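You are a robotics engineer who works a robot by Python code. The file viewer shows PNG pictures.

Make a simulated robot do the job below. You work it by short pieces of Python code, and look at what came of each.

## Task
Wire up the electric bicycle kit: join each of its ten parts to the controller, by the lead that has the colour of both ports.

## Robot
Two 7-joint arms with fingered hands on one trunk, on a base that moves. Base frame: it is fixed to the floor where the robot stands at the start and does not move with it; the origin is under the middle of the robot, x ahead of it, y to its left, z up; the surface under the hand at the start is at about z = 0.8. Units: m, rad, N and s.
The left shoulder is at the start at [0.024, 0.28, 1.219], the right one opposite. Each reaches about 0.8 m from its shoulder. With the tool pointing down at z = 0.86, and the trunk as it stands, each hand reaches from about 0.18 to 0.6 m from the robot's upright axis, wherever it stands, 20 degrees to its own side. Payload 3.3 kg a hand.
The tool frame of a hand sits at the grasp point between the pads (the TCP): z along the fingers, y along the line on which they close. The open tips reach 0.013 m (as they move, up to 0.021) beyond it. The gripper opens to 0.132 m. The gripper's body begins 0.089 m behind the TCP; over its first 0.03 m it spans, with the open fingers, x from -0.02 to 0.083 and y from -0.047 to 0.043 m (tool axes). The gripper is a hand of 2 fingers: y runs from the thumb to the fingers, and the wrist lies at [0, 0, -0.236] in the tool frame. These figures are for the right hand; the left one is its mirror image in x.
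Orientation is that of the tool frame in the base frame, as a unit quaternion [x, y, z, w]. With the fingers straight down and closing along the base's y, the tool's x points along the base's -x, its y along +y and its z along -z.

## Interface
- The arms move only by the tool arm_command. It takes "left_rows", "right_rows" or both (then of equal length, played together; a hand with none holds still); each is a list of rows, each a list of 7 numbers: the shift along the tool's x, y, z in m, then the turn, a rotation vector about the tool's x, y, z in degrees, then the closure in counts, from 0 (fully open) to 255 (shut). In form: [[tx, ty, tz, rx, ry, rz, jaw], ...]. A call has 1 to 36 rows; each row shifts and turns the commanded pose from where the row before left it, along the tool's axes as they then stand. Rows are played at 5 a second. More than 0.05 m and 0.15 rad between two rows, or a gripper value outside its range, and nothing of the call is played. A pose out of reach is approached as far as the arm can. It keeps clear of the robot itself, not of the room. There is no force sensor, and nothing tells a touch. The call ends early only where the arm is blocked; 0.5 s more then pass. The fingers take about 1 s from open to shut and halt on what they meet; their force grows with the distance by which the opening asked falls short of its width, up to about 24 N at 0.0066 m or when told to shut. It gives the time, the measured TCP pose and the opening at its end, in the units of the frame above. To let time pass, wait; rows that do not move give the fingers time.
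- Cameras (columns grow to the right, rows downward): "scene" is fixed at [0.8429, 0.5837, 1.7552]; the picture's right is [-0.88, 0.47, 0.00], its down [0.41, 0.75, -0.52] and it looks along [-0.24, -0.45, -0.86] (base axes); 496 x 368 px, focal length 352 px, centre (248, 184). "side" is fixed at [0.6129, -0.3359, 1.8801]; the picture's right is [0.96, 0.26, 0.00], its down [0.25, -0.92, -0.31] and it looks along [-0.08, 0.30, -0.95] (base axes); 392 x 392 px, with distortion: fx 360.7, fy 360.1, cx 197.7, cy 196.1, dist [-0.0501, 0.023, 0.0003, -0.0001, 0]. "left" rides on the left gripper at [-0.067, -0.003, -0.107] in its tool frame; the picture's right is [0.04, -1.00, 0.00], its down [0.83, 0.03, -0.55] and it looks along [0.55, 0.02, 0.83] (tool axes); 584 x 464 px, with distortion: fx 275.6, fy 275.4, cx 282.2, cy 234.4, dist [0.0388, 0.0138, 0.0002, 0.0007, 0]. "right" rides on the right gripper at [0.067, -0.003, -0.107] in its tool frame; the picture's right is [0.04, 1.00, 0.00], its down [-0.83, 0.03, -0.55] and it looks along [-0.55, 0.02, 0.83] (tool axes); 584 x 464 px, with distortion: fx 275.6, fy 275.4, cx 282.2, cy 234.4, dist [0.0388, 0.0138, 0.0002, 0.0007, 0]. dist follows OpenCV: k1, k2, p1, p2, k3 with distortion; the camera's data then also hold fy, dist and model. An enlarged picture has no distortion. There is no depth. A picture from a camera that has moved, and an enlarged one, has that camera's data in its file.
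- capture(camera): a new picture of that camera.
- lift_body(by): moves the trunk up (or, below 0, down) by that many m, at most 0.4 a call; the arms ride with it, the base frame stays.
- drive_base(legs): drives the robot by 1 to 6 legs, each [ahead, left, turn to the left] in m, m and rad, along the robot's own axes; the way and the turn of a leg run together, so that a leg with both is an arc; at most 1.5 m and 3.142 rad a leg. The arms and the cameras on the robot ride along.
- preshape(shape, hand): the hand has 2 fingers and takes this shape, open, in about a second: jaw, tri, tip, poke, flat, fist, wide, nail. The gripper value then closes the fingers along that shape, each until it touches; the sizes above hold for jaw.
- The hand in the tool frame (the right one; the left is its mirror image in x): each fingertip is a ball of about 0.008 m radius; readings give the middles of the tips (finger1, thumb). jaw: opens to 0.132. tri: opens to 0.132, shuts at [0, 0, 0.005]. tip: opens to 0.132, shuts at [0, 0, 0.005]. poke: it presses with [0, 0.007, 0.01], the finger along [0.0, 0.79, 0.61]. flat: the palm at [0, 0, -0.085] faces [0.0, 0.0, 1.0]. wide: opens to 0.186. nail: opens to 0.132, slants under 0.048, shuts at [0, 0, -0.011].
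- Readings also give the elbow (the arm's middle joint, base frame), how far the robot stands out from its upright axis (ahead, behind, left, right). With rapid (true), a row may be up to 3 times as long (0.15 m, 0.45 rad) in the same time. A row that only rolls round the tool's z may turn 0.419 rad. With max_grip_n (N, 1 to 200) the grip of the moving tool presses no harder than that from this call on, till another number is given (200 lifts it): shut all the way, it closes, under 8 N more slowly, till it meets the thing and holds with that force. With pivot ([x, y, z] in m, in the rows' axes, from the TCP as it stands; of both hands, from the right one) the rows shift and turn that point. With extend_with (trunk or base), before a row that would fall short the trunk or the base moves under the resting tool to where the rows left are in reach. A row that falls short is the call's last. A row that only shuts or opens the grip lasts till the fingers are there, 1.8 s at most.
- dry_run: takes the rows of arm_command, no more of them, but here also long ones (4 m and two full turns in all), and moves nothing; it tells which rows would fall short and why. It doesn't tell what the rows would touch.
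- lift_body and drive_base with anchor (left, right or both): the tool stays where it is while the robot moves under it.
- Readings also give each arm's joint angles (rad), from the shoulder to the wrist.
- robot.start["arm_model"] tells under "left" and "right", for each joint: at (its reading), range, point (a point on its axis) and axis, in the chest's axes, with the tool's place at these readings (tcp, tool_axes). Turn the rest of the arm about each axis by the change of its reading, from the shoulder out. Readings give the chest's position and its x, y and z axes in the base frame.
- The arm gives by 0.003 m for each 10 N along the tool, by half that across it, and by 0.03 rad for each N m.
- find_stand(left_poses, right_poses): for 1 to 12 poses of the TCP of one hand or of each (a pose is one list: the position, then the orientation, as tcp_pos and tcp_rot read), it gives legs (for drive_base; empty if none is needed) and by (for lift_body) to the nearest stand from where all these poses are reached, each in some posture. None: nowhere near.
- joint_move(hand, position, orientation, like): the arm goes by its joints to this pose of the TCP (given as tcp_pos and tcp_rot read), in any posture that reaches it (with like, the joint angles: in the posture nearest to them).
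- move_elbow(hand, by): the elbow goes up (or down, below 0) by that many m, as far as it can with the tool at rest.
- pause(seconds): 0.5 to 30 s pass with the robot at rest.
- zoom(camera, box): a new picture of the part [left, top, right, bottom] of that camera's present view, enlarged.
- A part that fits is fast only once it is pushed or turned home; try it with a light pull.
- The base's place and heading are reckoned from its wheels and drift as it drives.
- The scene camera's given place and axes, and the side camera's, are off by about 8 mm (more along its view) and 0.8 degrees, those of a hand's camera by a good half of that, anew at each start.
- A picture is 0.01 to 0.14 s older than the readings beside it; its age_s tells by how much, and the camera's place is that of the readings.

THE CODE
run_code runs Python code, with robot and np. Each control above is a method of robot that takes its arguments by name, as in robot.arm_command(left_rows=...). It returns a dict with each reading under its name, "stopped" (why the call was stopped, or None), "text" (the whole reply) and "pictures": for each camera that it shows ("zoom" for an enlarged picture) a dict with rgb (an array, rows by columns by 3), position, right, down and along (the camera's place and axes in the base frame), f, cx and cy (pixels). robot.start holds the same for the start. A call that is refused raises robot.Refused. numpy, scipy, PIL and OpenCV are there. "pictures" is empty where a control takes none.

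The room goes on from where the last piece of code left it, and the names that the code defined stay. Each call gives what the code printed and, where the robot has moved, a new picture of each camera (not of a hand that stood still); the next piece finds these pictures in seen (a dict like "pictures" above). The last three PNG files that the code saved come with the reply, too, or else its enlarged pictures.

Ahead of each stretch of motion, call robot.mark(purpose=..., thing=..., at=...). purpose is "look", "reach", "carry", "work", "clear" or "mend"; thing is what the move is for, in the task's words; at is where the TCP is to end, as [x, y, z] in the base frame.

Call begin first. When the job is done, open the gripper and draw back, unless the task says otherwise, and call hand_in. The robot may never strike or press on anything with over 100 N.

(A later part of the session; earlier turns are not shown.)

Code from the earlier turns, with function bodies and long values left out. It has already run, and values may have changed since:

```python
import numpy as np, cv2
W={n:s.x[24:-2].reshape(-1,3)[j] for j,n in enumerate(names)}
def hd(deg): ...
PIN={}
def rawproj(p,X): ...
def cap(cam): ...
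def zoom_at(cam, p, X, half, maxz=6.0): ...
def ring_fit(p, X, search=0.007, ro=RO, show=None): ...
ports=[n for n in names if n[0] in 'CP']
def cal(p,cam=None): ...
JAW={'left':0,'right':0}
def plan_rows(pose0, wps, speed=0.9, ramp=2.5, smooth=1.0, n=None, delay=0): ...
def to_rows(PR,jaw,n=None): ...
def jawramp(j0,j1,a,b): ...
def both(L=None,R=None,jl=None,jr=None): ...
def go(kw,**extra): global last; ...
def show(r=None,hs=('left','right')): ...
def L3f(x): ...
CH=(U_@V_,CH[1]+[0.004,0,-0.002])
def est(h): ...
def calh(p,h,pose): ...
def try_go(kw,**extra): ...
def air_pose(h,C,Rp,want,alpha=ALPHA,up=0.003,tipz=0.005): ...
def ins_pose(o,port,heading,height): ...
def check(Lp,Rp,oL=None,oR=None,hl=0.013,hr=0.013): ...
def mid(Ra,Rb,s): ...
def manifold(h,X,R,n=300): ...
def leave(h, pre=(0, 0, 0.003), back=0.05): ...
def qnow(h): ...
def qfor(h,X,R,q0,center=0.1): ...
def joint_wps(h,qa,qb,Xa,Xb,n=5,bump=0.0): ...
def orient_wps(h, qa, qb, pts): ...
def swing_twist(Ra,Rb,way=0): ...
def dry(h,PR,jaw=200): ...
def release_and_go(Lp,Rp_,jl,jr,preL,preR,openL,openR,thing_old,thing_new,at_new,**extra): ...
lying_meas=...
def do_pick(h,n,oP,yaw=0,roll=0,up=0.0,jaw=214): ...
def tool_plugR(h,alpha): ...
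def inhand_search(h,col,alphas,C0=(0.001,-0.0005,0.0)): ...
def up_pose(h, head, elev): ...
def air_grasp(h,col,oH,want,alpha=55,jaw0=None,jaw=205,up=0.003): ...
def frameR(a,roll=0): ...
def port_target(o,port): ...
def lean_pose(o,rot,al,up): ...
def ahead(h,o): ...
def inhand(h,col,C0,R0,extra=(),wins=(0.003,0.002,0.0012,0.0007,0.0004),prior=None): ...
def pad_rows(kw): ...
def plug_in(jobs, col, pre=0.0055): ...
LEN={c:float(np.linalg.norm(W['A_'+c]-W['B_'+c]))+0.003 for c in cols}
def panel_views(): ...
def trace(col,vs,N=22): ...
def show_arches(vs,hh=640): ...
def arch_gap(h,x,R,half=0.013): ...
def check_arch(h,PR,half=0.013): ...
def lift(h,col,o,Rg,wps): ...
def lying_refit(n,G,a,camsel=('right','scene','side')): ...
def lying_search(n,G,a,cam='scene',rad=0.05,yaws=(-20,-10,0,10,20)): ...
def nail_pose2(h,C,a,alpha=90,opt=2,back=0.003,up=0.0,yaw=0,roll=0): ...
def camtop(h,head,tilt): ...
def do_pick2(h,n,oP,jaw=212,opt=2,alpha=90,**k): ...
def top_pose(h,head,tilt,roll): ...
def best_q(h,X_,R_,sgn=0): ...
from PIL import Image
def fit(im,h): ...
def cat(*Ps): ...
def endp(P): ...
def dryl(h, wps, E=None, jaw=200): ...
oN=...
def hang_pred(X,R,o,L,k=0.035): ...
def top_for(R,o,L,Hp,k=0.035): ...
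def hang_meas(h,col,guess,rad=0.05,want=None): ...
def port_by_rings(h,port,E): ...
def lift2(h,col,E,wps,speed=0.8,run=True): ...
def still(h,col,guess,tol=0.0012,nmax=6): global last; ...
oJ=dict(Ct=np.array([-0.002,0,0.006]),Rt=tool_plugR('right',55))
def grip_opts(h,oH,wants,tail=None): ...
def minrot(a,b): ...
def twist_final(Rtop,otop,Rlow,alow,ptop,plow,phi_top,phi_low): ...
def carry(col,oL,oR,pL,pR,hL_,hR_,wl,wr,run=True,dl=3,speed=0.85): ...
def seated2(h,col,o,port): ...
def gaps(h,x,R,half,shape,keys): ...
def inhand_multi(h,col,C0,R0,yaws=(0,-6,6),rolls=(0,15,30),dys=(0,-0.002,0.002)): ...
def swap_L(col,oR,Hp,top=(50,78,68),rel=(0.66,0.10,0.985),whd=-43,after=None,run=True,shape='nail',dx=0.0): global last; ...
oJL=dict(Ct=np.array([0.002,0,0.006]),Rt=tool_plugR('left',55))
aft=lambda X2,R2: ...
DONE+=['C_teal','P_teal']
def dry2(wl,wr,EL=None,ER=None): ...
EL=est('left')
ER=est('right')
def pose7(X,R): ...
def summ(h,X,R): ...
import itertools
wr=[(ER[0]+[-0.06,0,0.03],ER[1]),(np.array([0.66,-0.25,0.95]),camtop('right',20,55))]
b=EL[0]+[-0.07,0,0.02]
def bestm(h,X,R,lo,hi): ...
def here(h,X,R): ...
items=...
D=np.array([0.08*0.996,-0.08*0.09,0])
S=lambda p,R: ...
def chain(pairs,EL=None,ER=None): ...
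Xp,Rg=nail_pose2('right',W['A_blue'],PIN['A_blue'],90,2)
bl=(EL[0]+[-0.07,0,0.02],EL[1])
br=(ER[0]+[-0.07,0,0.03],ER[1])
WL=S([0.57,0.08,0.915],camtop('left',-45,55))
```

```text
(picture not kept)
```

```python
via=[S([0.66,-0.15,0.93],camtop('right',45,48)),S([0.6,-0.09,0.89],camtop('right',78,18))]
pre=[(bl,br),(WL,via[0]),(None,via[1]),(None,S(Xp+[0,0,0.04],Rg)),(None,S(Xp,Rg))]
for th,tt in ((50,55),(40,50),(60,65)):
    lf=[(None,S([0.595,-0.06,0.95],camtop('right',78,22))),(None,S([0.615,-0.03,1.08],camtop('right',(78+th)/2,(22+tt)/2+6))),(None,S([0.62,-0.01,1.175],camtop('right',th,tt))),(S([0.595,-0.03,0.89],camtop('left',-45,55)),None)]
    print('lift',th,tt,chain(pre+lf,EL,ER))
lf=[(None,S([0.595,-0.06,0.95],camtop('right',78,22))),(None,S([0.615,-0.03,1.08],camtop('right',64,44))),(None,S([0.62,-0.01,1.175],camtop('right',50,55))),(S([0.595,-0.03,0.89],camtop('left',-45,55)),None)]
XiL,RiL=ins_pose(oJL,W['P_blue'],0,0.02); XiR,RiR=ins_pose(oJ,W['C_blue'],15,0.02)
for tp in ((-60,78,68),(-45,70,68),(-30,60,75),(-20,50,80),(-45,60,85)):
    Rt2=top_pose('left',*tp); X2,th=top_for(Rt2,oJL,LEN['blue'],(0.595,0.07,0.88)); R1=camtop('left',-45,55)
    sw=[(S([0.63,0.07,0.97],mid(R1,Rt2,0.4)),S([0.62,-0.05,1.08],camtop('right',45,45))),(S(X2,Rt2),S([0.61,-0.02,0.97],camtop('right',45,42))),(None,S([0.56,0.02,0.905],camtop('right',48,55))),(None,S([0.593,0.068,0.885],camtop('right',48,55))),
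        (S((X2+XiL)/2+[-0.02,0,0],mid(Rt2,RiL,0.5)),S([0.66,0.08,0.905],camtop('right',25,55))),(S(XiL,RiL),S(XiR,RiR))]
    print(tp,L3f(X2),round(th),chain(pre+lf+sw,EL,ER))
Image.fromarray(np.zeros((8,8,3),np.uint8)).save('a.png')
```

```text
lift 50 55 right hand would fall short: row 7, 8, 9 (row 7: joint 5, 7 at its end (1 is at the shoulder)
lift 40 50 right hand would fall short: row 7, 8, 9 (row 7: joint 5, 7 at its end (1 is at the shoulder)
lift 60 65 right hand would fall short: row 8, 9 (row 8: joint 5, 7 at its end (1 is at the shoulder)
(-60, 78, 68) [0.6703, 0.0695, 1.1141] 115 left hand would fall short: row 10, 11, 12, 13, 14, 15 (row 10: joint 3, 7 at its end (1 is at the shoulder) / right hand would fall short: row 7, 8, 9, 10, 11, 12 (row 7: joint 5, 7 at its end (1 is at the shoulder)
(-45, 70, 68) [0.6675, 0.0937, 1.1112] 119 left hand would fall short: row 10, 11, 12, 13, 14 (row 10: joint 3, 7 at its end (1 is at the shoulder) / right hand would fall short: row 7, 8, 9, 10, 11, 12 (row 7: joint 5, 7 at its end (1 is at the shoulder)
(-30, 60, 75) [0.6566, 0.1154, 1.1127] 118 left hand would fall short: row 11, 12, 13 (row 11: joint 3, 7 at its end (1 is at the shoulder) / right hand would fall short: row 7, 8, 9, 10, 11, 12 (row 7: joint 5, 7 at its end (1 is at the shoulder)
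(-20, 50, 80) [0.6454, 0.1281, 1.113] 119 right hand would fall short: row 7, 8, 9, 10, 11, 12 (row 7: joint 5, 7 at its end (1 is at the shoulder)
(-45, 60, 85) [0.6661, 0.0934, 1.1192] 110 left hand would fall short: row 10, 11, 12, 13, 14 (row 10: joint 3, 7 at its end (1 is at the shoulder) / right hand would fall short: row 7, 8, 9, 10, 11, 12 (row 7: joint 5, 7 at its end (1 is at the shoulder)
at 260 s; pictures: scene, side, a.png
```

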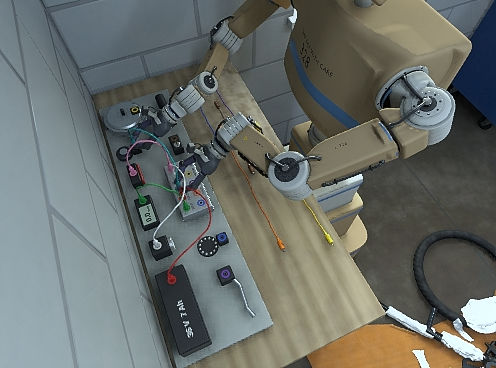

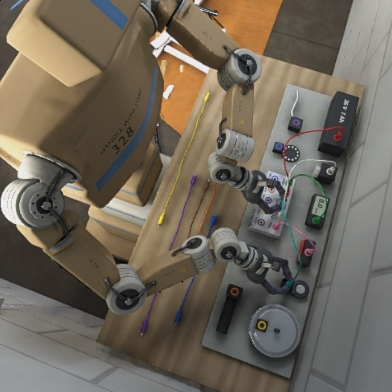

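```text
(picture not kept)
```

```python
for th,tt in ((85,50),(75,55),(90,45),(80,62)):
  lf=[(None,S([0.59,-0.06,0.95],camtop('right',85,22))),(None,S([0.595,-0.03,1.08],camtop('right',(85+th)/2,(22+tt)/2+6))),(None,S([0.6,0.0,1.175],camtop('right',th,tt))),(S([0.595,-0.03,0.89],camtop('left',-45,55)),None)]
  print('lift',th,tt,chain(pre+lf,EL,ER))
  for tp in ((-20,50,80),(-15,55,70)):
    Rt2=top_pose('left',*tp); X2,th_=top_for(Rt2,oJL,LEN['blue'],(0.595,0.07,0.88)); R1=camtop('left',-45,55)
    sw=[(S([0.63,0.08,0.97],mid(R1,Rt2,0.5)),S([0.61,-0.04,1.08],camtop('right',th,45))),(S(X2,Rt2),S([0.6,0.0,0.97],camtop('right',th,42))),(None,S([0.565,0.01,0.905],camtop('right',60,55))),(None,S([0.593,0.068,0.885],camtop('right',55,55))),
        (S((X2+XiL)/2+[-0.02,0,0],mid(Rt2,RiL,0.5)),S([0.66,0.08,0.905],camtop('right',25,55))),(S(XiL,RiL),S(XiR,RiR))]
    print('  ',tp,L3f(X2),round(th_),chain(pre+lf+sw,EL,ER))
Image.fromarray(np.zeros((8,8,3),np.uint8)).save('a.png')
```

```text
lift 85 50 ok
   (-20, 50, 80) [0.6454, 0.1281, 1.113] 119 ok
   (-15, 55, 70) [0.6387, 0.134, 1.1081] 124 ok
lift 75 55 ok
   (-20, 50, 80) [0.6454, 0.1281, 1.113] 119 ok
   (-15, 55, 70) [0.6387, 0.134, 1.1081] 124 ok
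lift 90 45 ok
   (-20, 50, 80) [0.6454, 0.1281, 1.113] 119 ok
   (-15, 55, 70) [0.6387, 0.134, 1.1081] 124 ok
lift 80 62 ok
   (-20, 50, 80) [0.6454, 0.1281, 1.113] 119 ok
   (-15, 55, 70) [0.6387, 0.134, 1.1081] 124 ok
at 260 s; pictures: scene, side, a.png
```

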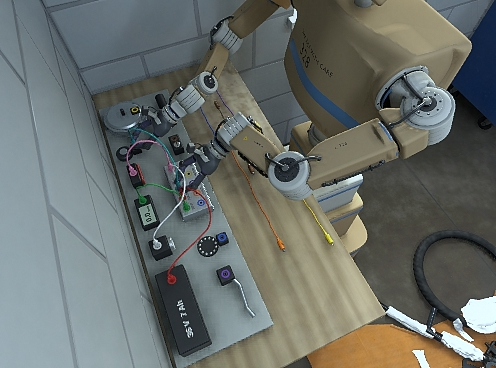

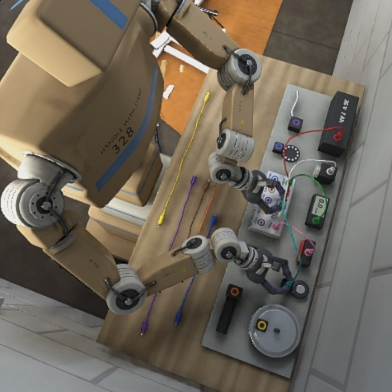

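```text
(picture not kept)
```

```python
WR=S([0.53,-0.03,0.915],camtop('right',50,55))
def std_chain(col,pL,hL_,pR,hR_,oLs,viaL):
    L=LEN[col]; n='A_'+col; Xp,Rg=nail_pose2('left',W[n],PIN[n],90,2)
    c=[(bl,br),(S([0.62,0.1,0.92],camtop('left',-50,50)),WR),(S(0.5*(np.array([0.6,0.12,0.9])+Xp)+[0,0,0.04],camtop('left',0,3)),None),(S(Xp+[0,0,0.04],Rg),None),(S(Xp,Rg),None)]
    zt=0.868+L; Xt_=np.array([0.61,0.10,zt]); tt=50 if L>0.35 else 45
    c+=[(S([0.7*Xp[0]+0.3*0.61,0.7*Xp[1]+0.3*0.12,0.95],camtop('left',50,8)),None),(S([0.3*Xp[0]+0.7*0.62,0.3*Xp[1]+0.7*0.12,0.5*(0.95+zt)],camtop('left',10,28)),None),(S(Xt_,camtop('left',-20,tt)),None),(None,S([0.578,0.11,0.88],camtop('right',55,55)))]
    Rt2=top_pose('right',50,78,68); X2,th=top_for(Rt2,oJ,L,(0.60,0.0,0.88)); R1=camtop('right',55,55)
    XiL,RiL=ins_pose(oLs,W[pL],hL_,0.02); XiR,RiR=ins_pose(oJ,W[pR],hR_,0.02)
    c+=[(S([0.62,0.14,1.1],camtop('left',-15,33)),S([0.63,0.0,1.02],mid(R1,Rt2,0.45))),(S([0.61,0.10,0.985],camtop('left',-15,30)),S(X2,Rt2)),(S([0.56,0.04,0.9],camtop('left',-43,55)),None),(S([0.605,-0.005,0.88],camtop('left',-40,55)),None)]
    c+=[(S(XiL-0.07*hd(hL_)+[0,0,0.02],mid(camtop('left',-40,55),RiL,0.7)),S((X2+XiR)/2+[-0.03,-0.02,0.01],mid(Rt2,RiR,0.5))),(S(XiL,RiL),S(XiR,RiR))]
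    return c
for a in(('brown','C_brown',-25,'P_brown',0,oN),('yellow','C_yellow',-30,'P_yellow',-10,oN),('purple','P_purple',0,'C_purple',-7,oN),('orange','C_orange',-2,'P_orange',0,oJL)):
    print(a[0],chain(std_chain(*a,None),EL,ER))
Image.fromarray(np.zeros((8,8,3),np.uint8)).save('a.png')
```

```text
brown ok
yellow ok
purple ok
orange ok
at 260 s; pictures: scene, side, a.png
```

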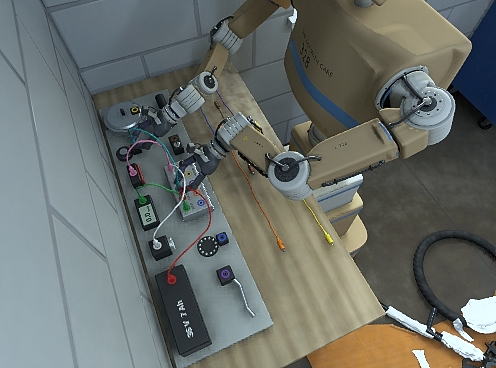

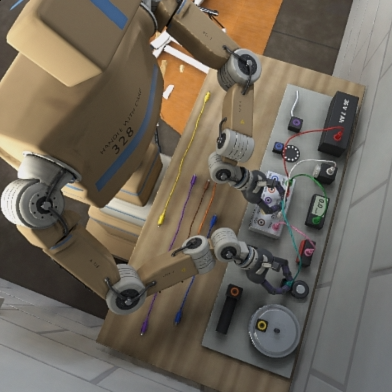

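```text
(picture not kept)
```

```python
(EL,wl_)=leave('left',back=0.06); (ER,wr_)=leave('right',back=0.05)
preL=np.array([0.001,0,0.004])+EL[1][:,1]*0.001; preR=np.array([0.001,0,0.004])
EL=(EL[0]+preL,EL[1]); ER=(ER[0]+preR,ER[1])
Xp,Rg=nail_pose2('right',W['A_blue'],PIN['A_blue'],90,2)
Lp=plan_rows(EL,[(EL[0]-0.02*hd(-2)+[0,0,0.004],EL[1],0.3),(wl_[0]-[0,0,0.008],wl_[1],0.7),S([0.565,0.075,0.915],camtop('left',-45,55))],speed=0.7)
Rp_=plan_rows(ER,[wr_,S([0.66,-0.15,0.94],camtop('right',45,48)),S([0.6,-0.09,0.905],camtop('right',78,18)),S(Xp+[0,0,0.07],Rg)])
check(Lp,Rp_,hl=0.014,hr=0.018); check_arch('left',Lp); check_arch('right',Rp_)
r=release_and_go(Lp,Rp_,jawramp(222,185,6,10),205,preL,preR,222,205,'teal lead','blue lead',Xp+[0,0,0.07])
if r:
    show(); r=robot.drive_base(legs=[[-0.08,0,0]]); last=r; show(); print(r['stopped'],r['robot x, y, heading'] if 'robot x, y, heading' in r else r['text'])
    vs=panel_views(); trace('teal',vs); trace('white',vs); trace('pink',vs); trace('red',vs); im=show_arches(vs); (im if hasattr(im,'save') else Image.fromarray(im)).save('a.png')
```

```text
rows 20 hands gap 71 20 L (-1, 'C_teal', 1) R (2, 'P_teal', 0) span 
left arch gap 7 red 0 end 73
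right arch gap 50 pink 20 end 50
left [0.6447, 0.0675, 0.9098] w 0.0374 tips [[-0.0002, 0.0261, 0.0049], [-0.0004, -0.0264, 0.0044]] q [1.665, 0.326, -2.559, 2.225, 0.456, -1.011, -3.032] elb [0.5851, 0.385, 1.2225]
right [0.6645, -0.0759, 0.8656] w 0.0281 tips [[-0.0005, 0.0211, 0.0048], [-0.0003, -0.0208, 0.0036]] q [1.496, 0.026, -1.644, 1.148, -1.468, -0.045, 2.698] elb [0.5443, -0.2307, 1.1984]
t 266.4
left [0.5629, 0.0759, 0.9098] w 0.0374 tips [[-0.0002, 0.0261, 0.0049], [-0.0004, -0.0264, 0.0044]] q [1.665, 0.326, -2.559, 2.224, 0.454, -1.011, -3.032] elb [0.5078, 0.3905, 1.2237]
right [0.5845, -0.0705, 0.8649] w 0.0281 tips [[-0.0005, 0.0211, 0.0048], [-0.0003, -0.0208, 0.0036]] q [1.497, 0.024, -1.644, 1.145, -1.468, -0.044, 2.695] elb [0.4602, -0.2266, 1.1988]
t 268.1
None [0.169, 0.0606, -0.091]
teal cost 6 apex [ 0.786 -0.091  0.99 ] quarter [ 0.761 -0.018  0.959] mid [ 0.795 -0.106  0.99 ] 3q [ 0.832 -0.169  0.952]
white cost 18 apex [0.77  0.099 0.981] quarter [0.756 0.03  0.945] mid [0.779 0.112 0.978] 3q [0.846 0.148 0.951]
pink cost 3 apex [ 0.806 -0.081  0.984] quarter [ 0.767 -0.059  0.948] mid [ 0.818 -0.086  0.983] 3q [ 0.861 -0.098  0.944]
red cost 22 apex [0.735 0.144 0.951] quarter [0.745 0.11  0.947] mid [0.752 0.209 0.939] 3q [0.83  0.247 0.948]
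at 268 s; pictures: scene, right, left, side, a.png
```

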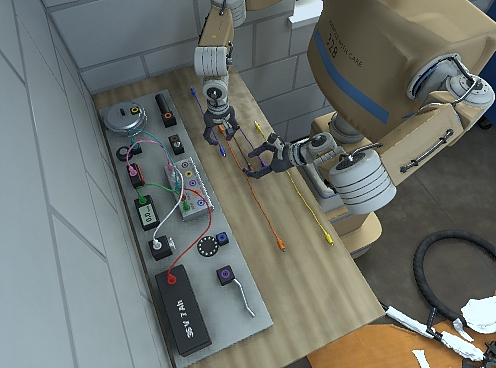

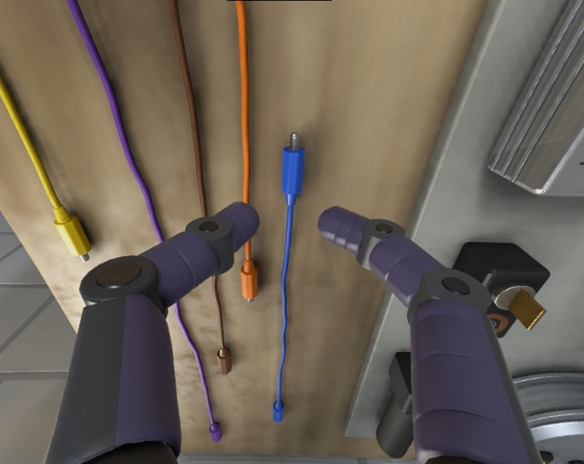

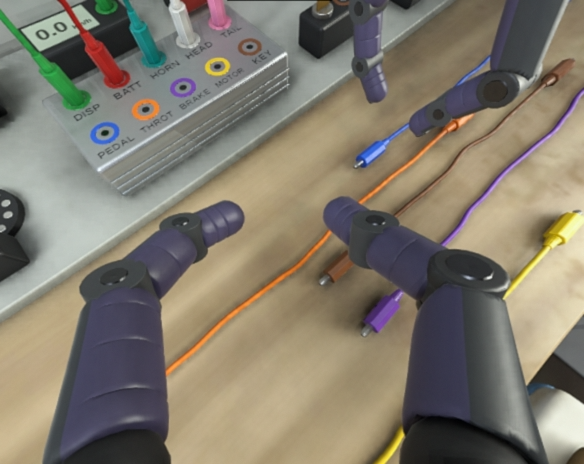

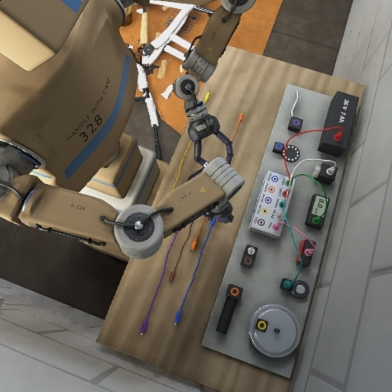

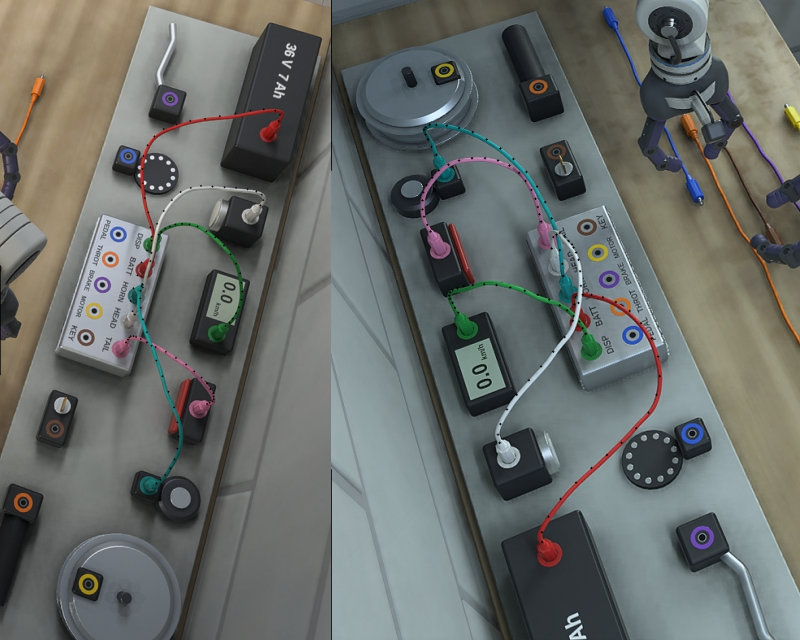

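```python
print(CH)
CH=(np.array(last['chest axes']).T,np.array(last['chest position'])); print(CH)
E0=est('left'); p=calh(cap('left'),'left',E0); dd=[]
for n in [q for q in ports if q not in DONE]:
    uv,d=rawproj(p,W[n])
    if 0.05<d<0.5 and 15<uv[0]<569 and 15<uv[1]<449:
        q=ring_fit(calh(zoom_at('left',p,W[n],0.024),'left',E0),W[n],0.008)
        if q: print(n,q['n'],round(q['rms'],3),round(q['s'],3),np.round((q['X']-W[n])*1000,1))
oP=lying_meas('right','A_blue')
robot.mark(purpose='reach',thing='blue lead',at=L3f(Xp))
last=robot.preshape(shape='nail',hand='right'); JAW['right']=0; show(hs=('right',))
Image.fromarray(oP['im']).save('a.png')
```

```text
(array([[ 0.996,  0.089,  0.023],
       [-0.089,  0.996, -0.002],
       [-0.023, -0.   ,  1.   ]]), array([0.265, 0.055, 1.217]))
(array([[ 0.996,  0.091,  0.022],
       [-0.091,  0.996, -0.002],
       [-0.022, -0.001,  1.   ]]), array([0.18 , 0.061, 1.226]))
C_blue 240 0.036 1.006 [1.1 0.8 0. ]
C_orange 240 0.036 1.006 [1.2 0.8 0. ]
C_purple 240 0.039 1.005 [1.1 0.8 0. ]
C_yellow 240 0.045 1.006 [1.1 0.7 0. ]
C_brown 240 0.064 1.005 [1.1 0.7 0. ]
A_blue vs map [ 1.2  -0.81  0.46] yaw 0.4 91 91
right [0.5843, -0.0705, 0.8651] w 0.1269 tips [[-0.0001, 0.0737, 0.006], [0.0003, -0.0729, 0.0047]] q [1.497, 0.026, -1.644, 1.147, -1.47, -0.044, 2.697] elb [0.4602, -0.2266, 1.1988]
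t 269.0
at 269 s; pictures: scene, right, side, a.png
```

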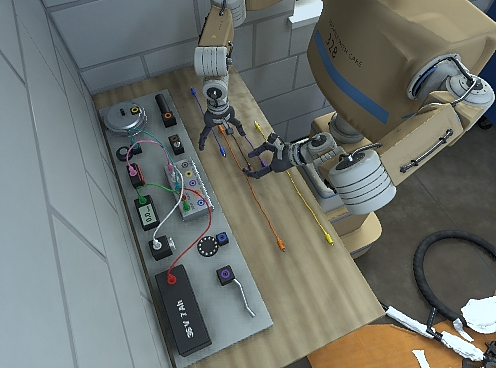

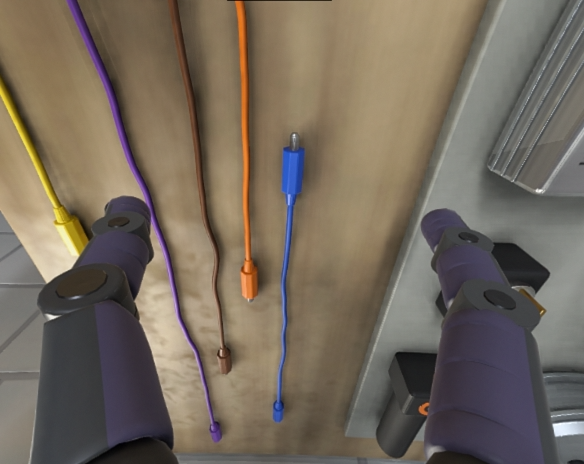

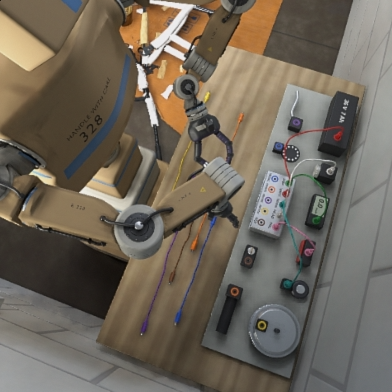

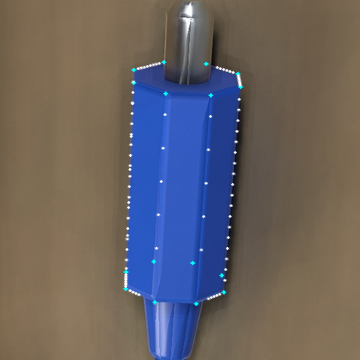

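```python
def approach_pick(h,n,oP,hz=0.03,jaw=212,dx=0.0,**k):
    a=oP['R'][:,2].copy(); a[2]=0; a/=np.linalg.norm(a); Xp,Rg=nail_pose2(h,oP['C'],a,90,2)
    robot.mark(purpose='reach',thing=n[2:]+' lead',at=L3f(Xp))
    P=plan_rows(est(h),[(Xp+[0,0,hz],Rg)],speed=0.2,ramp=1.5,n=6)
    r=try_go({h+'_rows':to_rows(P,jawramp(JAW[h],jaw,0,4))+[[0]*6+[float(jaw)]]})
    if not r: return None
    print('width',r[h+'_width']); return lying_meas(h,n)
oP=approach_pick('right','A_blue',oP)
if oP and oP['inl']>0.85*oP['n'] and abs(last['right_width']-0.022)<0.004:
    oR,Xp,Rg=do_pick2('right','A_blue',oP,opt=2,up=-0.0005); Image.fromarray(oR['im']).save('a.png'); show(hs=('right',))
```

```text
width 0.0406
A_blue vs map [-0.25 -0.3   0.89] yaw 0.4 86 86
at 271 s; pictures: scene, right, side, 1752_zoom.png
```

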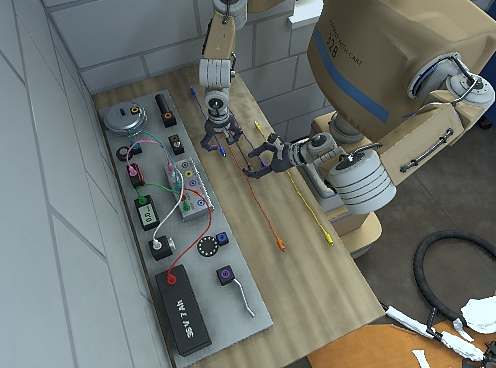

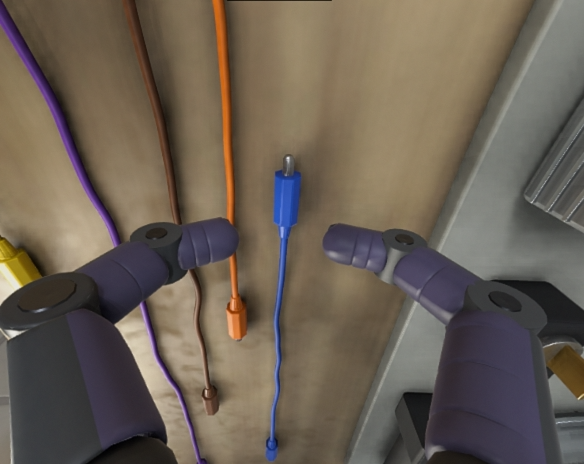

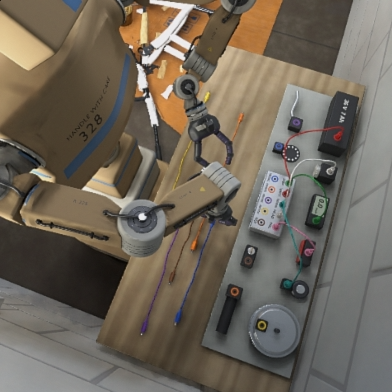

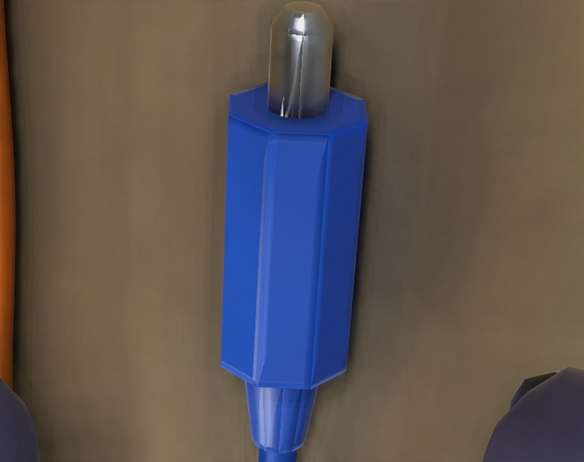

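```python
print(last['text']); print(JAW)
Image.fromarray(fit(cap('right')['rgb'],700)).save('a.png')
z=cal(zoom_at('scene',cal(cap('scene'),'scene'),np.array(last['right_tcp_pos'])+[0,0,0.04],0.09),'scene'); z2=cap('left')
Image.fromarray(np.hstack([fit(z['rgb'],600),fit(z2['rgb'],600)])).save('b.png')
```

```text
t: 270.9
left_tcp_pos: [0.5627, 0.0758, 0.91]
left_tcp_rot: [0.337, 0.821, -0.18, 0.425]
left_width: 0.0374
left_shape: jaw
left_fingertips: [[-0.0002, 0.0261, 0.0049], [-0.0004, -0.0264, 0.0044]]
left_joint angles: [1.658, 0.326, -2.562, 2.22, 0.466, -1.009, -3.042]
left_elbow: [0.5078, 0.3905, 1.2237]
right_tcp_pos: [0.5869, -0.0695, 0.8295]
right_tcp_rot: [0.737, 0.676, 0.0, 0.001]
right_width: 0.0406
right_shape: nail
right_fingertips: [[-0.0005, 0.0199, -0.0109], [0.0002, -0.0291, -0.0109]]
right_joint angles: [1.491, -0.007, -1.831, 1.115, -1.293, 0.017, 2.705]
right_elbow: [0.4582, -0.2194, 1.1941]
right joints allow a turn about the tool's z of: [0.349, -6.109]
trunk travel left (down, up): [-0.508, 0.253]
robot x, y, heading: [0.1692, 0.0606, -0.091]
stands out: [0.497, 0.304, 0.427, 0.336]
chest position: [0.1797, 0.0604, 1.2278]
chest axes: [[0.9956, -0.0907, -0.0218], [0.0907, 0.9959, -0.0006], [0.0217, -0.0014, 0.9998]]
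{'left': 185.0, 'right': 212.0}
at 271 s; pictures: a.png, b.png
```

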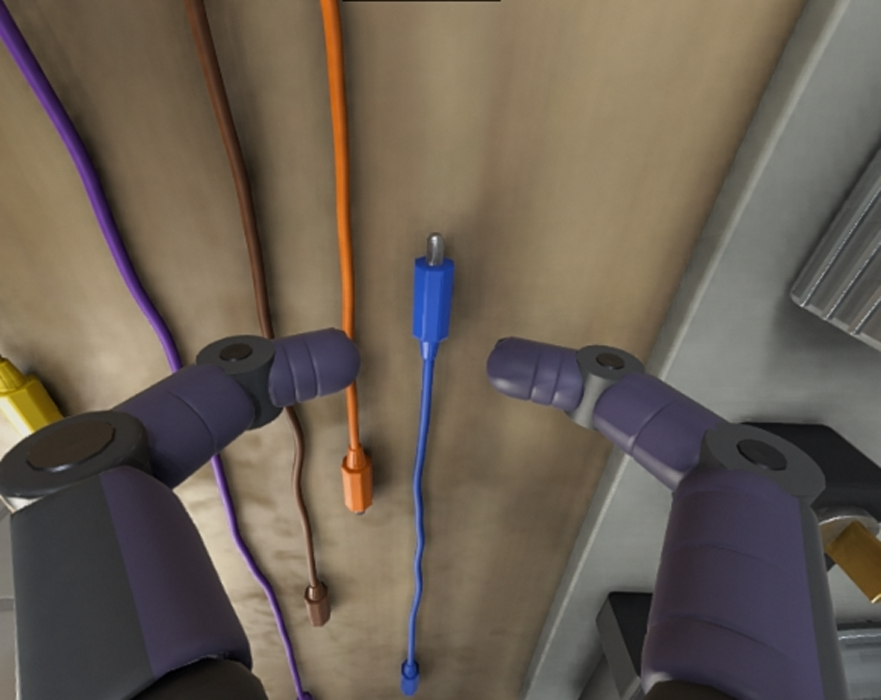

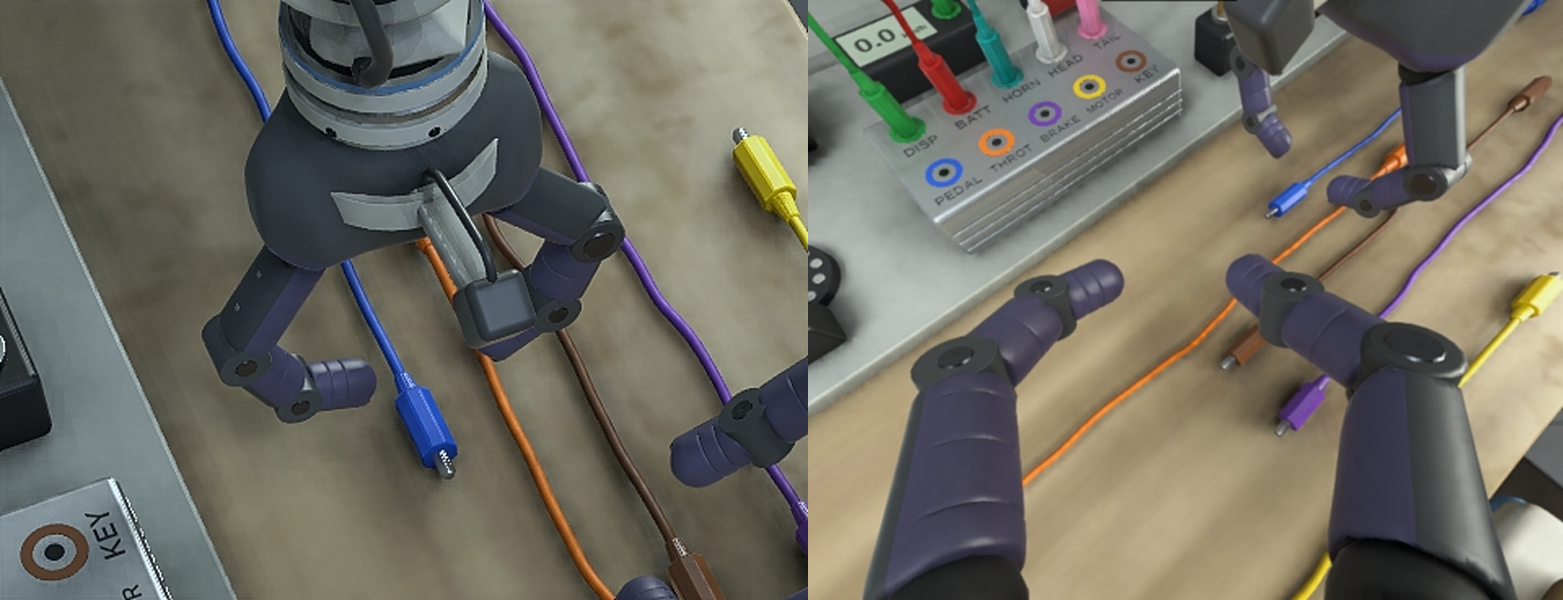

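```python
r=go({'right_rows':[[0]*6+[212.0]]}); show(hs=('right',))
if abs(r['right_width']-0.022)>0.004:
    r=go({'right_rows':[[0]*6+[170.0],[0]*6+[212.0]]}); show(hs=('right',))
Image.fromarray(cap('right')['rgb']).save('a.png')
```

```text
right [0.587, -0.0696, 0.8295] w 0.0205 tips [[-0.0004, 0.015, -0.0118], [-0.0005, -0.0194, -0.0124]] q [1.491, -0.007, -1.831, 1.115, -1.293, 0.017, 2.705] elb [0.4582, -0.2194, 1.1941]
t 271.6
at 272 s; pictures: scene, right, side, a.png
```

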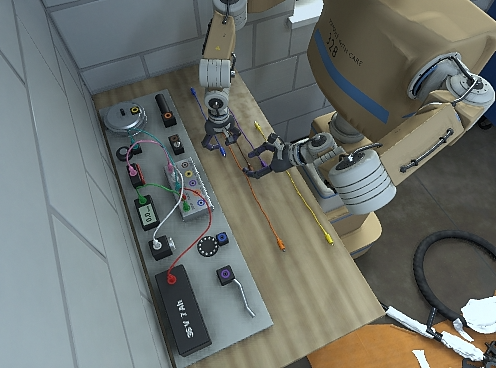

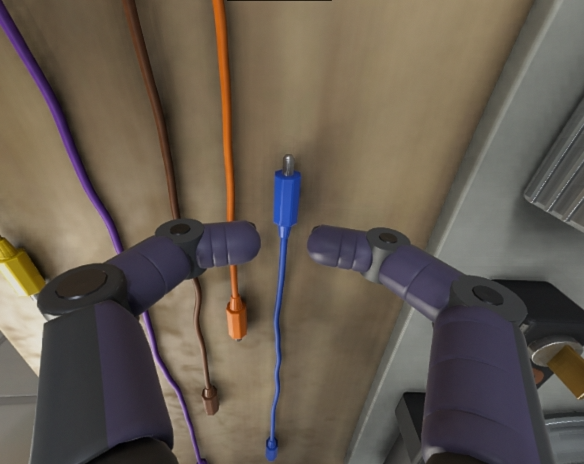

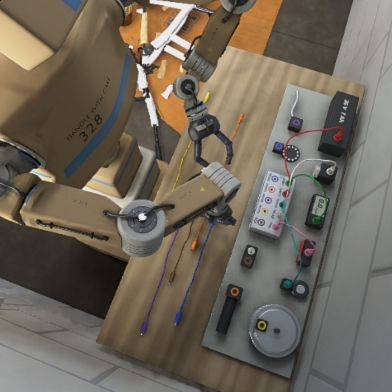

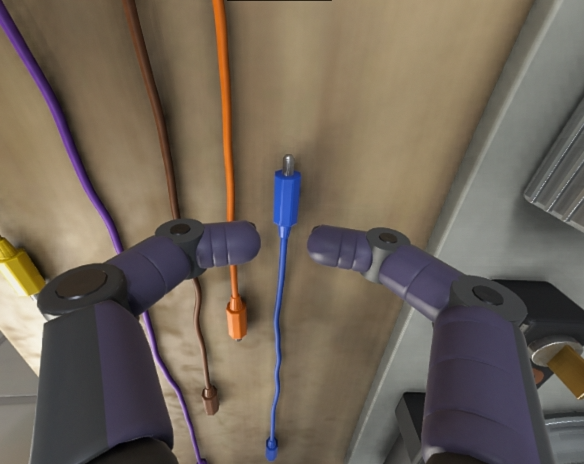

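```python
oP=lying_meas('right','A_blue'); oP2=dict(oP); oP2['C']=oP['C']+oP['E'][1][:,1]*0.0013
oR,Xp,Rg=do_pick2('right','A_blue',oP2,opt=2,up=-0.0005); Image.fromarray(oR['im']).save('a.png'); show(hs=('right',))
```

```text
A_blue vs map [-0.2  -0.33  0.87] yaw 0.4 84 86
pinch: width 0.0106 [[0.0, 0.0121, -0.0118], [0.0002, -0.0139, -0.011]] off [-1.4  0.8  1.5]
right in tool [ 1.9 -0.7 -6.5] alpha -90.3 out 0.1 ahead/below [4.9 1.7] fit 58 65
right [0.5854, -0.0679, 0.8007] w 0.0106 tips [[0.0, 0.0121, -0.0118], [0.0002, -0.0139, -0.011]] q [1.426, -0.028, -1.862, 1.042, -1.236, -0.002, 2.662] elb [0.4567, -0.212, 1.1713]
t 273.7
at 274 s; pictures: scene, right, side, a.png
```

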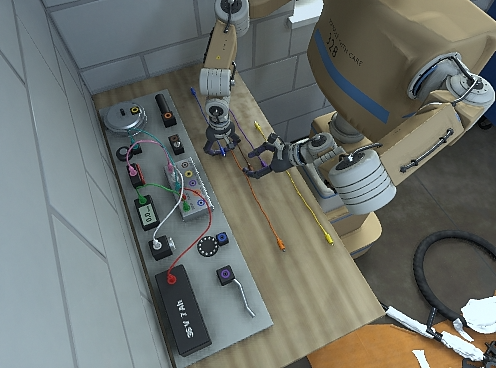

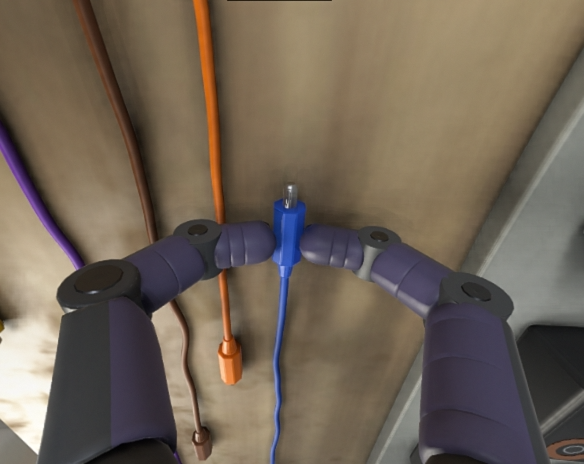

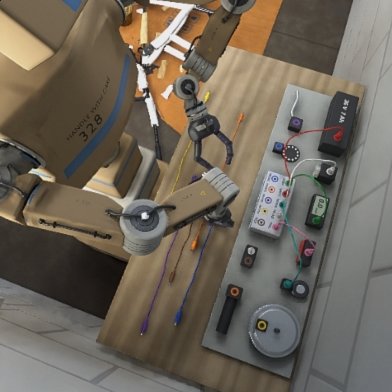

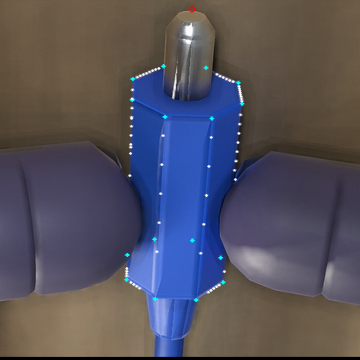

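```python
r=go({'right_rows':[[0]*6+[255.0]]}); show(hs=('right',))
E=est('right'); Rtop=camtop('right',80,50); Xtop=np.array([0.61,0.04,1.18])
wps=[(np.array([0.592,-0.05,0.93]),camtop('right',85,20)),(np.array([0.608,0.03,1.045]),camtop('right',81,46),0.8),(Xtop-[0,0,0.04],Rtop,0.25),(Xtop,Rtop,0.4)]
P=lift2('right','blue',E,wps,run=False)
if P:
    EL=est('left'); check((EL[0][None],EL[1][None]),P,hl=0.026)
    if last['right_width']<0.0105:
        r=lift2('right','blue',E,wps); show(hs=('right',))
Image.fromarray(cap('left')['rgb']).save('a.png')
```

```text
right [0.5853, -0.0678, 0.8007] w 0.0091 tips [[-0.0002, 0.0107, -0.0108], [-0.0001, -0.0125, -0.0114]] q [1.426, -0.028, -1.862, 1.042, -1.236, -0.002, 2.662] elb [0.4567, -0.212, 1.1713]
t 274.0
rows 22 hands gap 54 0 L (99, 'table', 0) R (44, 'table', 0) span 
right [0.61, 0.039, 1.1779] w 0.0072 tips [[-0.0002, 0.0107, -0.0108], [0.0003, -0.0118, -0.0108]] q [1.789, 0.37, -1.194, 1.491, -1.159, 0.367, 3.018] elb [0.4346, -0.3266, 1.2864]
t 280.4
at 281 s; pictures: scene, right, side, a.png
```

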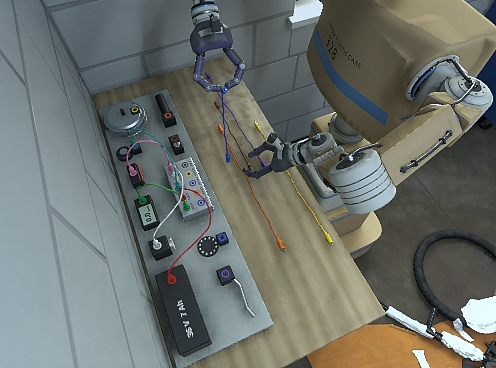

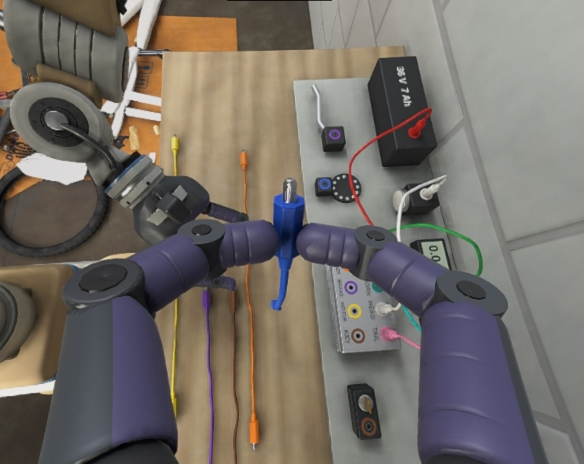

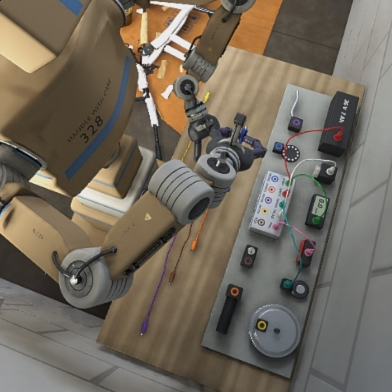

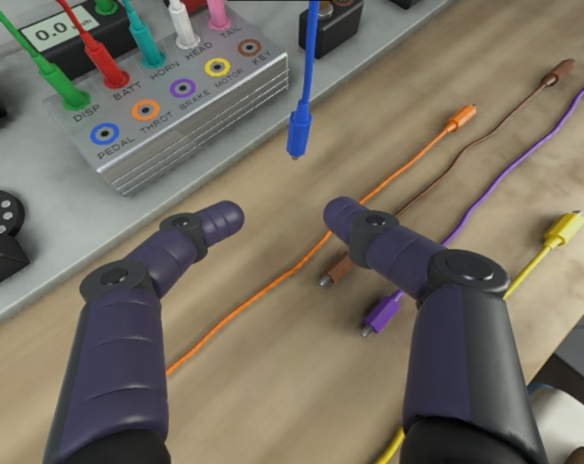

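```python
oH=still('left','blue',np.array([0.607,0.015,0.885]))
if oH:
    Rt2=top_pose('left',-20,50,80); X2,th_=top_for(Rt2,oJL,LEN['blue'],(0.595,0.07,0.88))
    grip_opts('left',oH,(-15,-40,-65),lambda X,R:[(np.array([0.63,0.1,0.96]),mid(R,Rt2,0.5))])
    Image.fromarray(oH['im']).save('a.png')
```

```text
hanging blue score 0.79 [0.604 0.009 0.888] vs guess [-3. -6.  3.] tilt [1.8 2.1] flat 29 126 126 sd [0.1 0.3 0.4 5.  2.3 8.8]
hanging blue score 0.83 [0.604 0.009 0.888] vs guess [-0.  0.  0.] tilt [1.8 2.1] flat 29 126 126 sd [0.1 0.3 0.4 5.1 2.3 8.6]
-15 -16 [0.5996, 0.0102, 0.8935] [ 0.8  -0.21 -0.56] left hand would fall short: row 3 (row 3: joint 5, 7 at its end (1 is at the shoulder) 82 table
-40 -61 [0.6015, 0.0127, 0.8937] [ 0.41 -0.7  -0.59] ok 79 ctrl
at 282 s; pictures: scene, side, a.png
```

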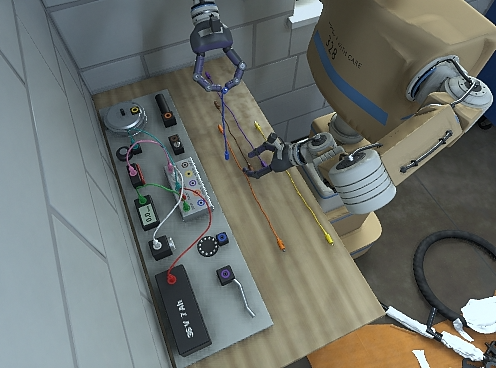

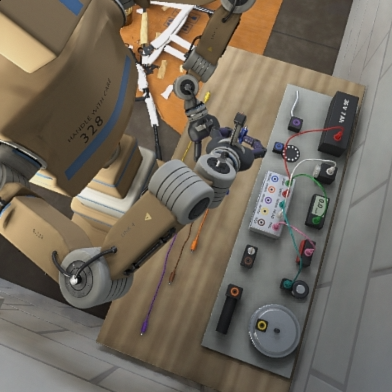

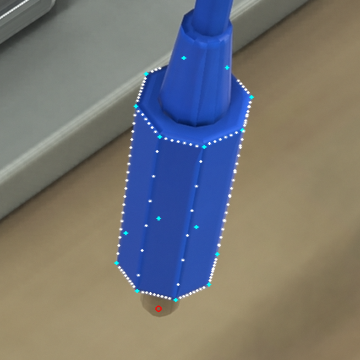

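```python
Xa,Ra,da=air_pose('left',oH['C'],oH['R'],-55,55,0.003,0.005); A=lambda p,R:(np.array(p),R)
XiL,RiL=ins_pose(oJL,W['P_blue'],0,0.02); XiR,RiR=ins_pose(oJ,W['C_blue'],15,0.02)
c=[((Xa-0.028*da+[0,0,0.006],Ra),None),((Xa,Ra),None),(A([0.63,0.1,0.97],mid(Ra,Rt2,0.5)),A([0.61,-0.02,1.08],camtop('right',80,45))),((X2,Rt2),A([0.6,0.02,0.96],camtop('right',78,42))),(None,A([0.565,0.01,0.905],camtop('right',60,55))),(None,A([0.593,0.068,0.885],camtop('right',55,55))),
   (A((X2+XiL)/2+[-0.02,0,0],mid(Rt2,RiL,0.5)),A([0.66,0.08,0.905],camtop('right',25,55))),((XiL,RiL),(XiR,RiR))]
t=chain(c); print(t)
if t=='ok':
    oL=air_grasp('left','blue',oH,-55,55,jaw=200)
    if oL: Image.fromarray(oL['im']).save('a.png'); print(oL['closed']); show()
```

```text
ok
left in tool [-0.4 -2.3  9.5] alpha 55.0 out -0.7 ahead/below [3.9 2.2] fit 115 115
heading -61 nudge [-2.9 -2.3  2.8]
width 0.0095 [[-0.0003, 0.0113, 0.0044], [-0.0004, -0.0116, 0.0028]]
left in tool [1.9 1.  4.8] alpha 54.7 out -1.7 ahead/below [-0.3  2.5] fit 90 95
True
left [0.6022, 0.0075, 0.8925] w 0.0095 tips [[-0.0003, 0.0113, 0.0044], [-0.0004, -0.0116, 0.0028]] q [1.681, 0.236, -2.429, 1.887, 0.176, -0.572, -2.946] elb [0.5106, 0.3622, 1.2286]
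right [0.6101, 0.0387, 1.178] w 0.0059 tips [[-0.0001, 0.011, -0.0109], [-0.0005, -0.0116, -0.0111]] q [1.787, 0.372, -1.197, 1.492, -1.155, 0.367, 3.019] elb [0.4335, -0.3244, 1.286]
t 286.1
at 286 s; pictures: scene, left, side, a.png
```

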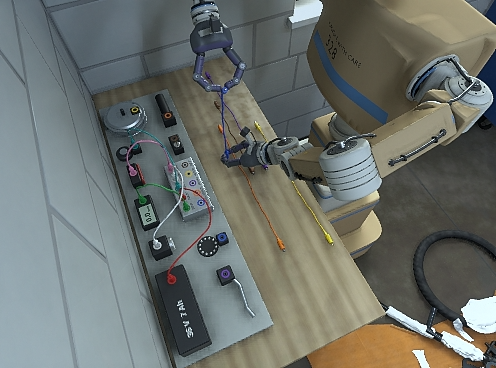

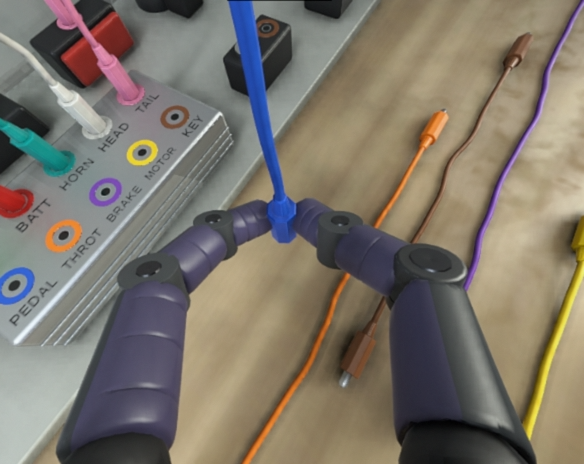

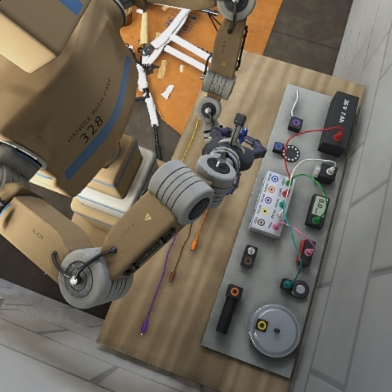

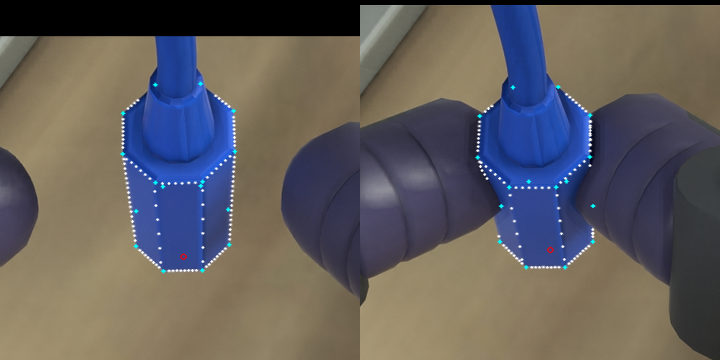

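```python
EL=est('left'); ER=est('right'); Hp=np.array([0.598,0.075,0.885])
Rt2=top_pose('left',-20,50,80); X2,th_=top_for(Rt2,oL,LEN['blue'],Hp)
Lp=plan_rows(EL,[(np.array([0.63,0.10,0.96]),mid(EL[1],Rt2,0.5)),(X2,Rt2)],speed=0.8)
Xr=np.array([0.605,0.015,1.03]); Rr=camtop('right',80,48)
Rp_=plan_rows(ER,[(np.array([0.608,0.01,1.11]),Rr),(Xr,Rr)],speed=0.5,n=len(Lp[0])-1)
Rw=camtop('right',58,55); Xw=Hp+[0,0,0.023]-0.005*Rw[:,2]-0.065*hd(58)
def second(E): return plan_rows(E,[(0.5*(Xr+Xw)+[-0.008,-0.012,0],mid(Rr,Rw,0.5)),(Xw,Rw)],speed=0.6,n=8)
oRp=dict(Ct=np.array([0.002,0,-0.0065]),Rt=tool_plugR('right',-90))
check(Lp,Rp_,oL,oRp); t=robot.dry_run(**both(Lp,cat(Rp_,second(endp(Rp_))),255,255))['text']; print(t[:120],L3f(X2),L3f(Xw))
if 'every row is in reach' in t:
    robot.mark(purpose='carry',thing='blue lead',at=L3f(X2)); go(both(Lp,Rp_,255,255)); show()
    im1=cap('right')['rgb']
    robot.mark(purpose='reach',thing='blue lead',at=L3f(Xw))
    last=robot.preshape(shape='jaw',hand='right'); JAW['right']=0
    try_go({'right_rows':to_rows(second(est('right')),jawramp(0,185,0,3))}); show(hs=('right',))
    Image.fromarray(np.hstack([im1,cap('right')['rgb']])).save('a.png')
```

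```text
rows 12 hands gap 61 7 L (81, 'table', 0) R (191, 'ctrl', 12) span [0.26 0.23 0.19 0.15 0.11 0.14 0.17]
every row is in reach
left fingertips at the last pose, as now bent (base frame): [[0.658, 0.132, 1.123], [0.641, 0.134, [0.648, 0.1337, 1.115] [0.5614, 0.0164, 0.9109]
left [0.648, 0.1344, 1.1166] w 0.0095 tips [[-0.0003, 0.0113, 0.0044], [-0.0004, -0.0116, 0.0028]] q [2.534, 0.246, -2.206, 2.239, -0.819, -0.351, -2.89] elb [0.4045, 0.3683, 1.4416]
right [0.6046, 0.0155, 1.0276] w 0.0064 tips [[-0.0002, 0.0103, -0.0121], [0.0004, -0.0132, -0.0111]] q [1.482, 0.492, -1.312, 1.649, -0.983, 0.188, 2.854] elb [0.4286, -0.3569, 1.2004]
t 289.0
right [0.562, 0.0164, 0.9122] w 0.0346 tips [[-0.0005, 0.0266, 0.0056], [0.0, -0.0268, 0.0044]] q [0.983, 0.644, -1.374, 2.028, -0.518, -0.466, 2.824] elb [0.3646, -0.39, 1.0793]
t 292.7
at 293 s; pictures: scene, right, left, side, a.png
```

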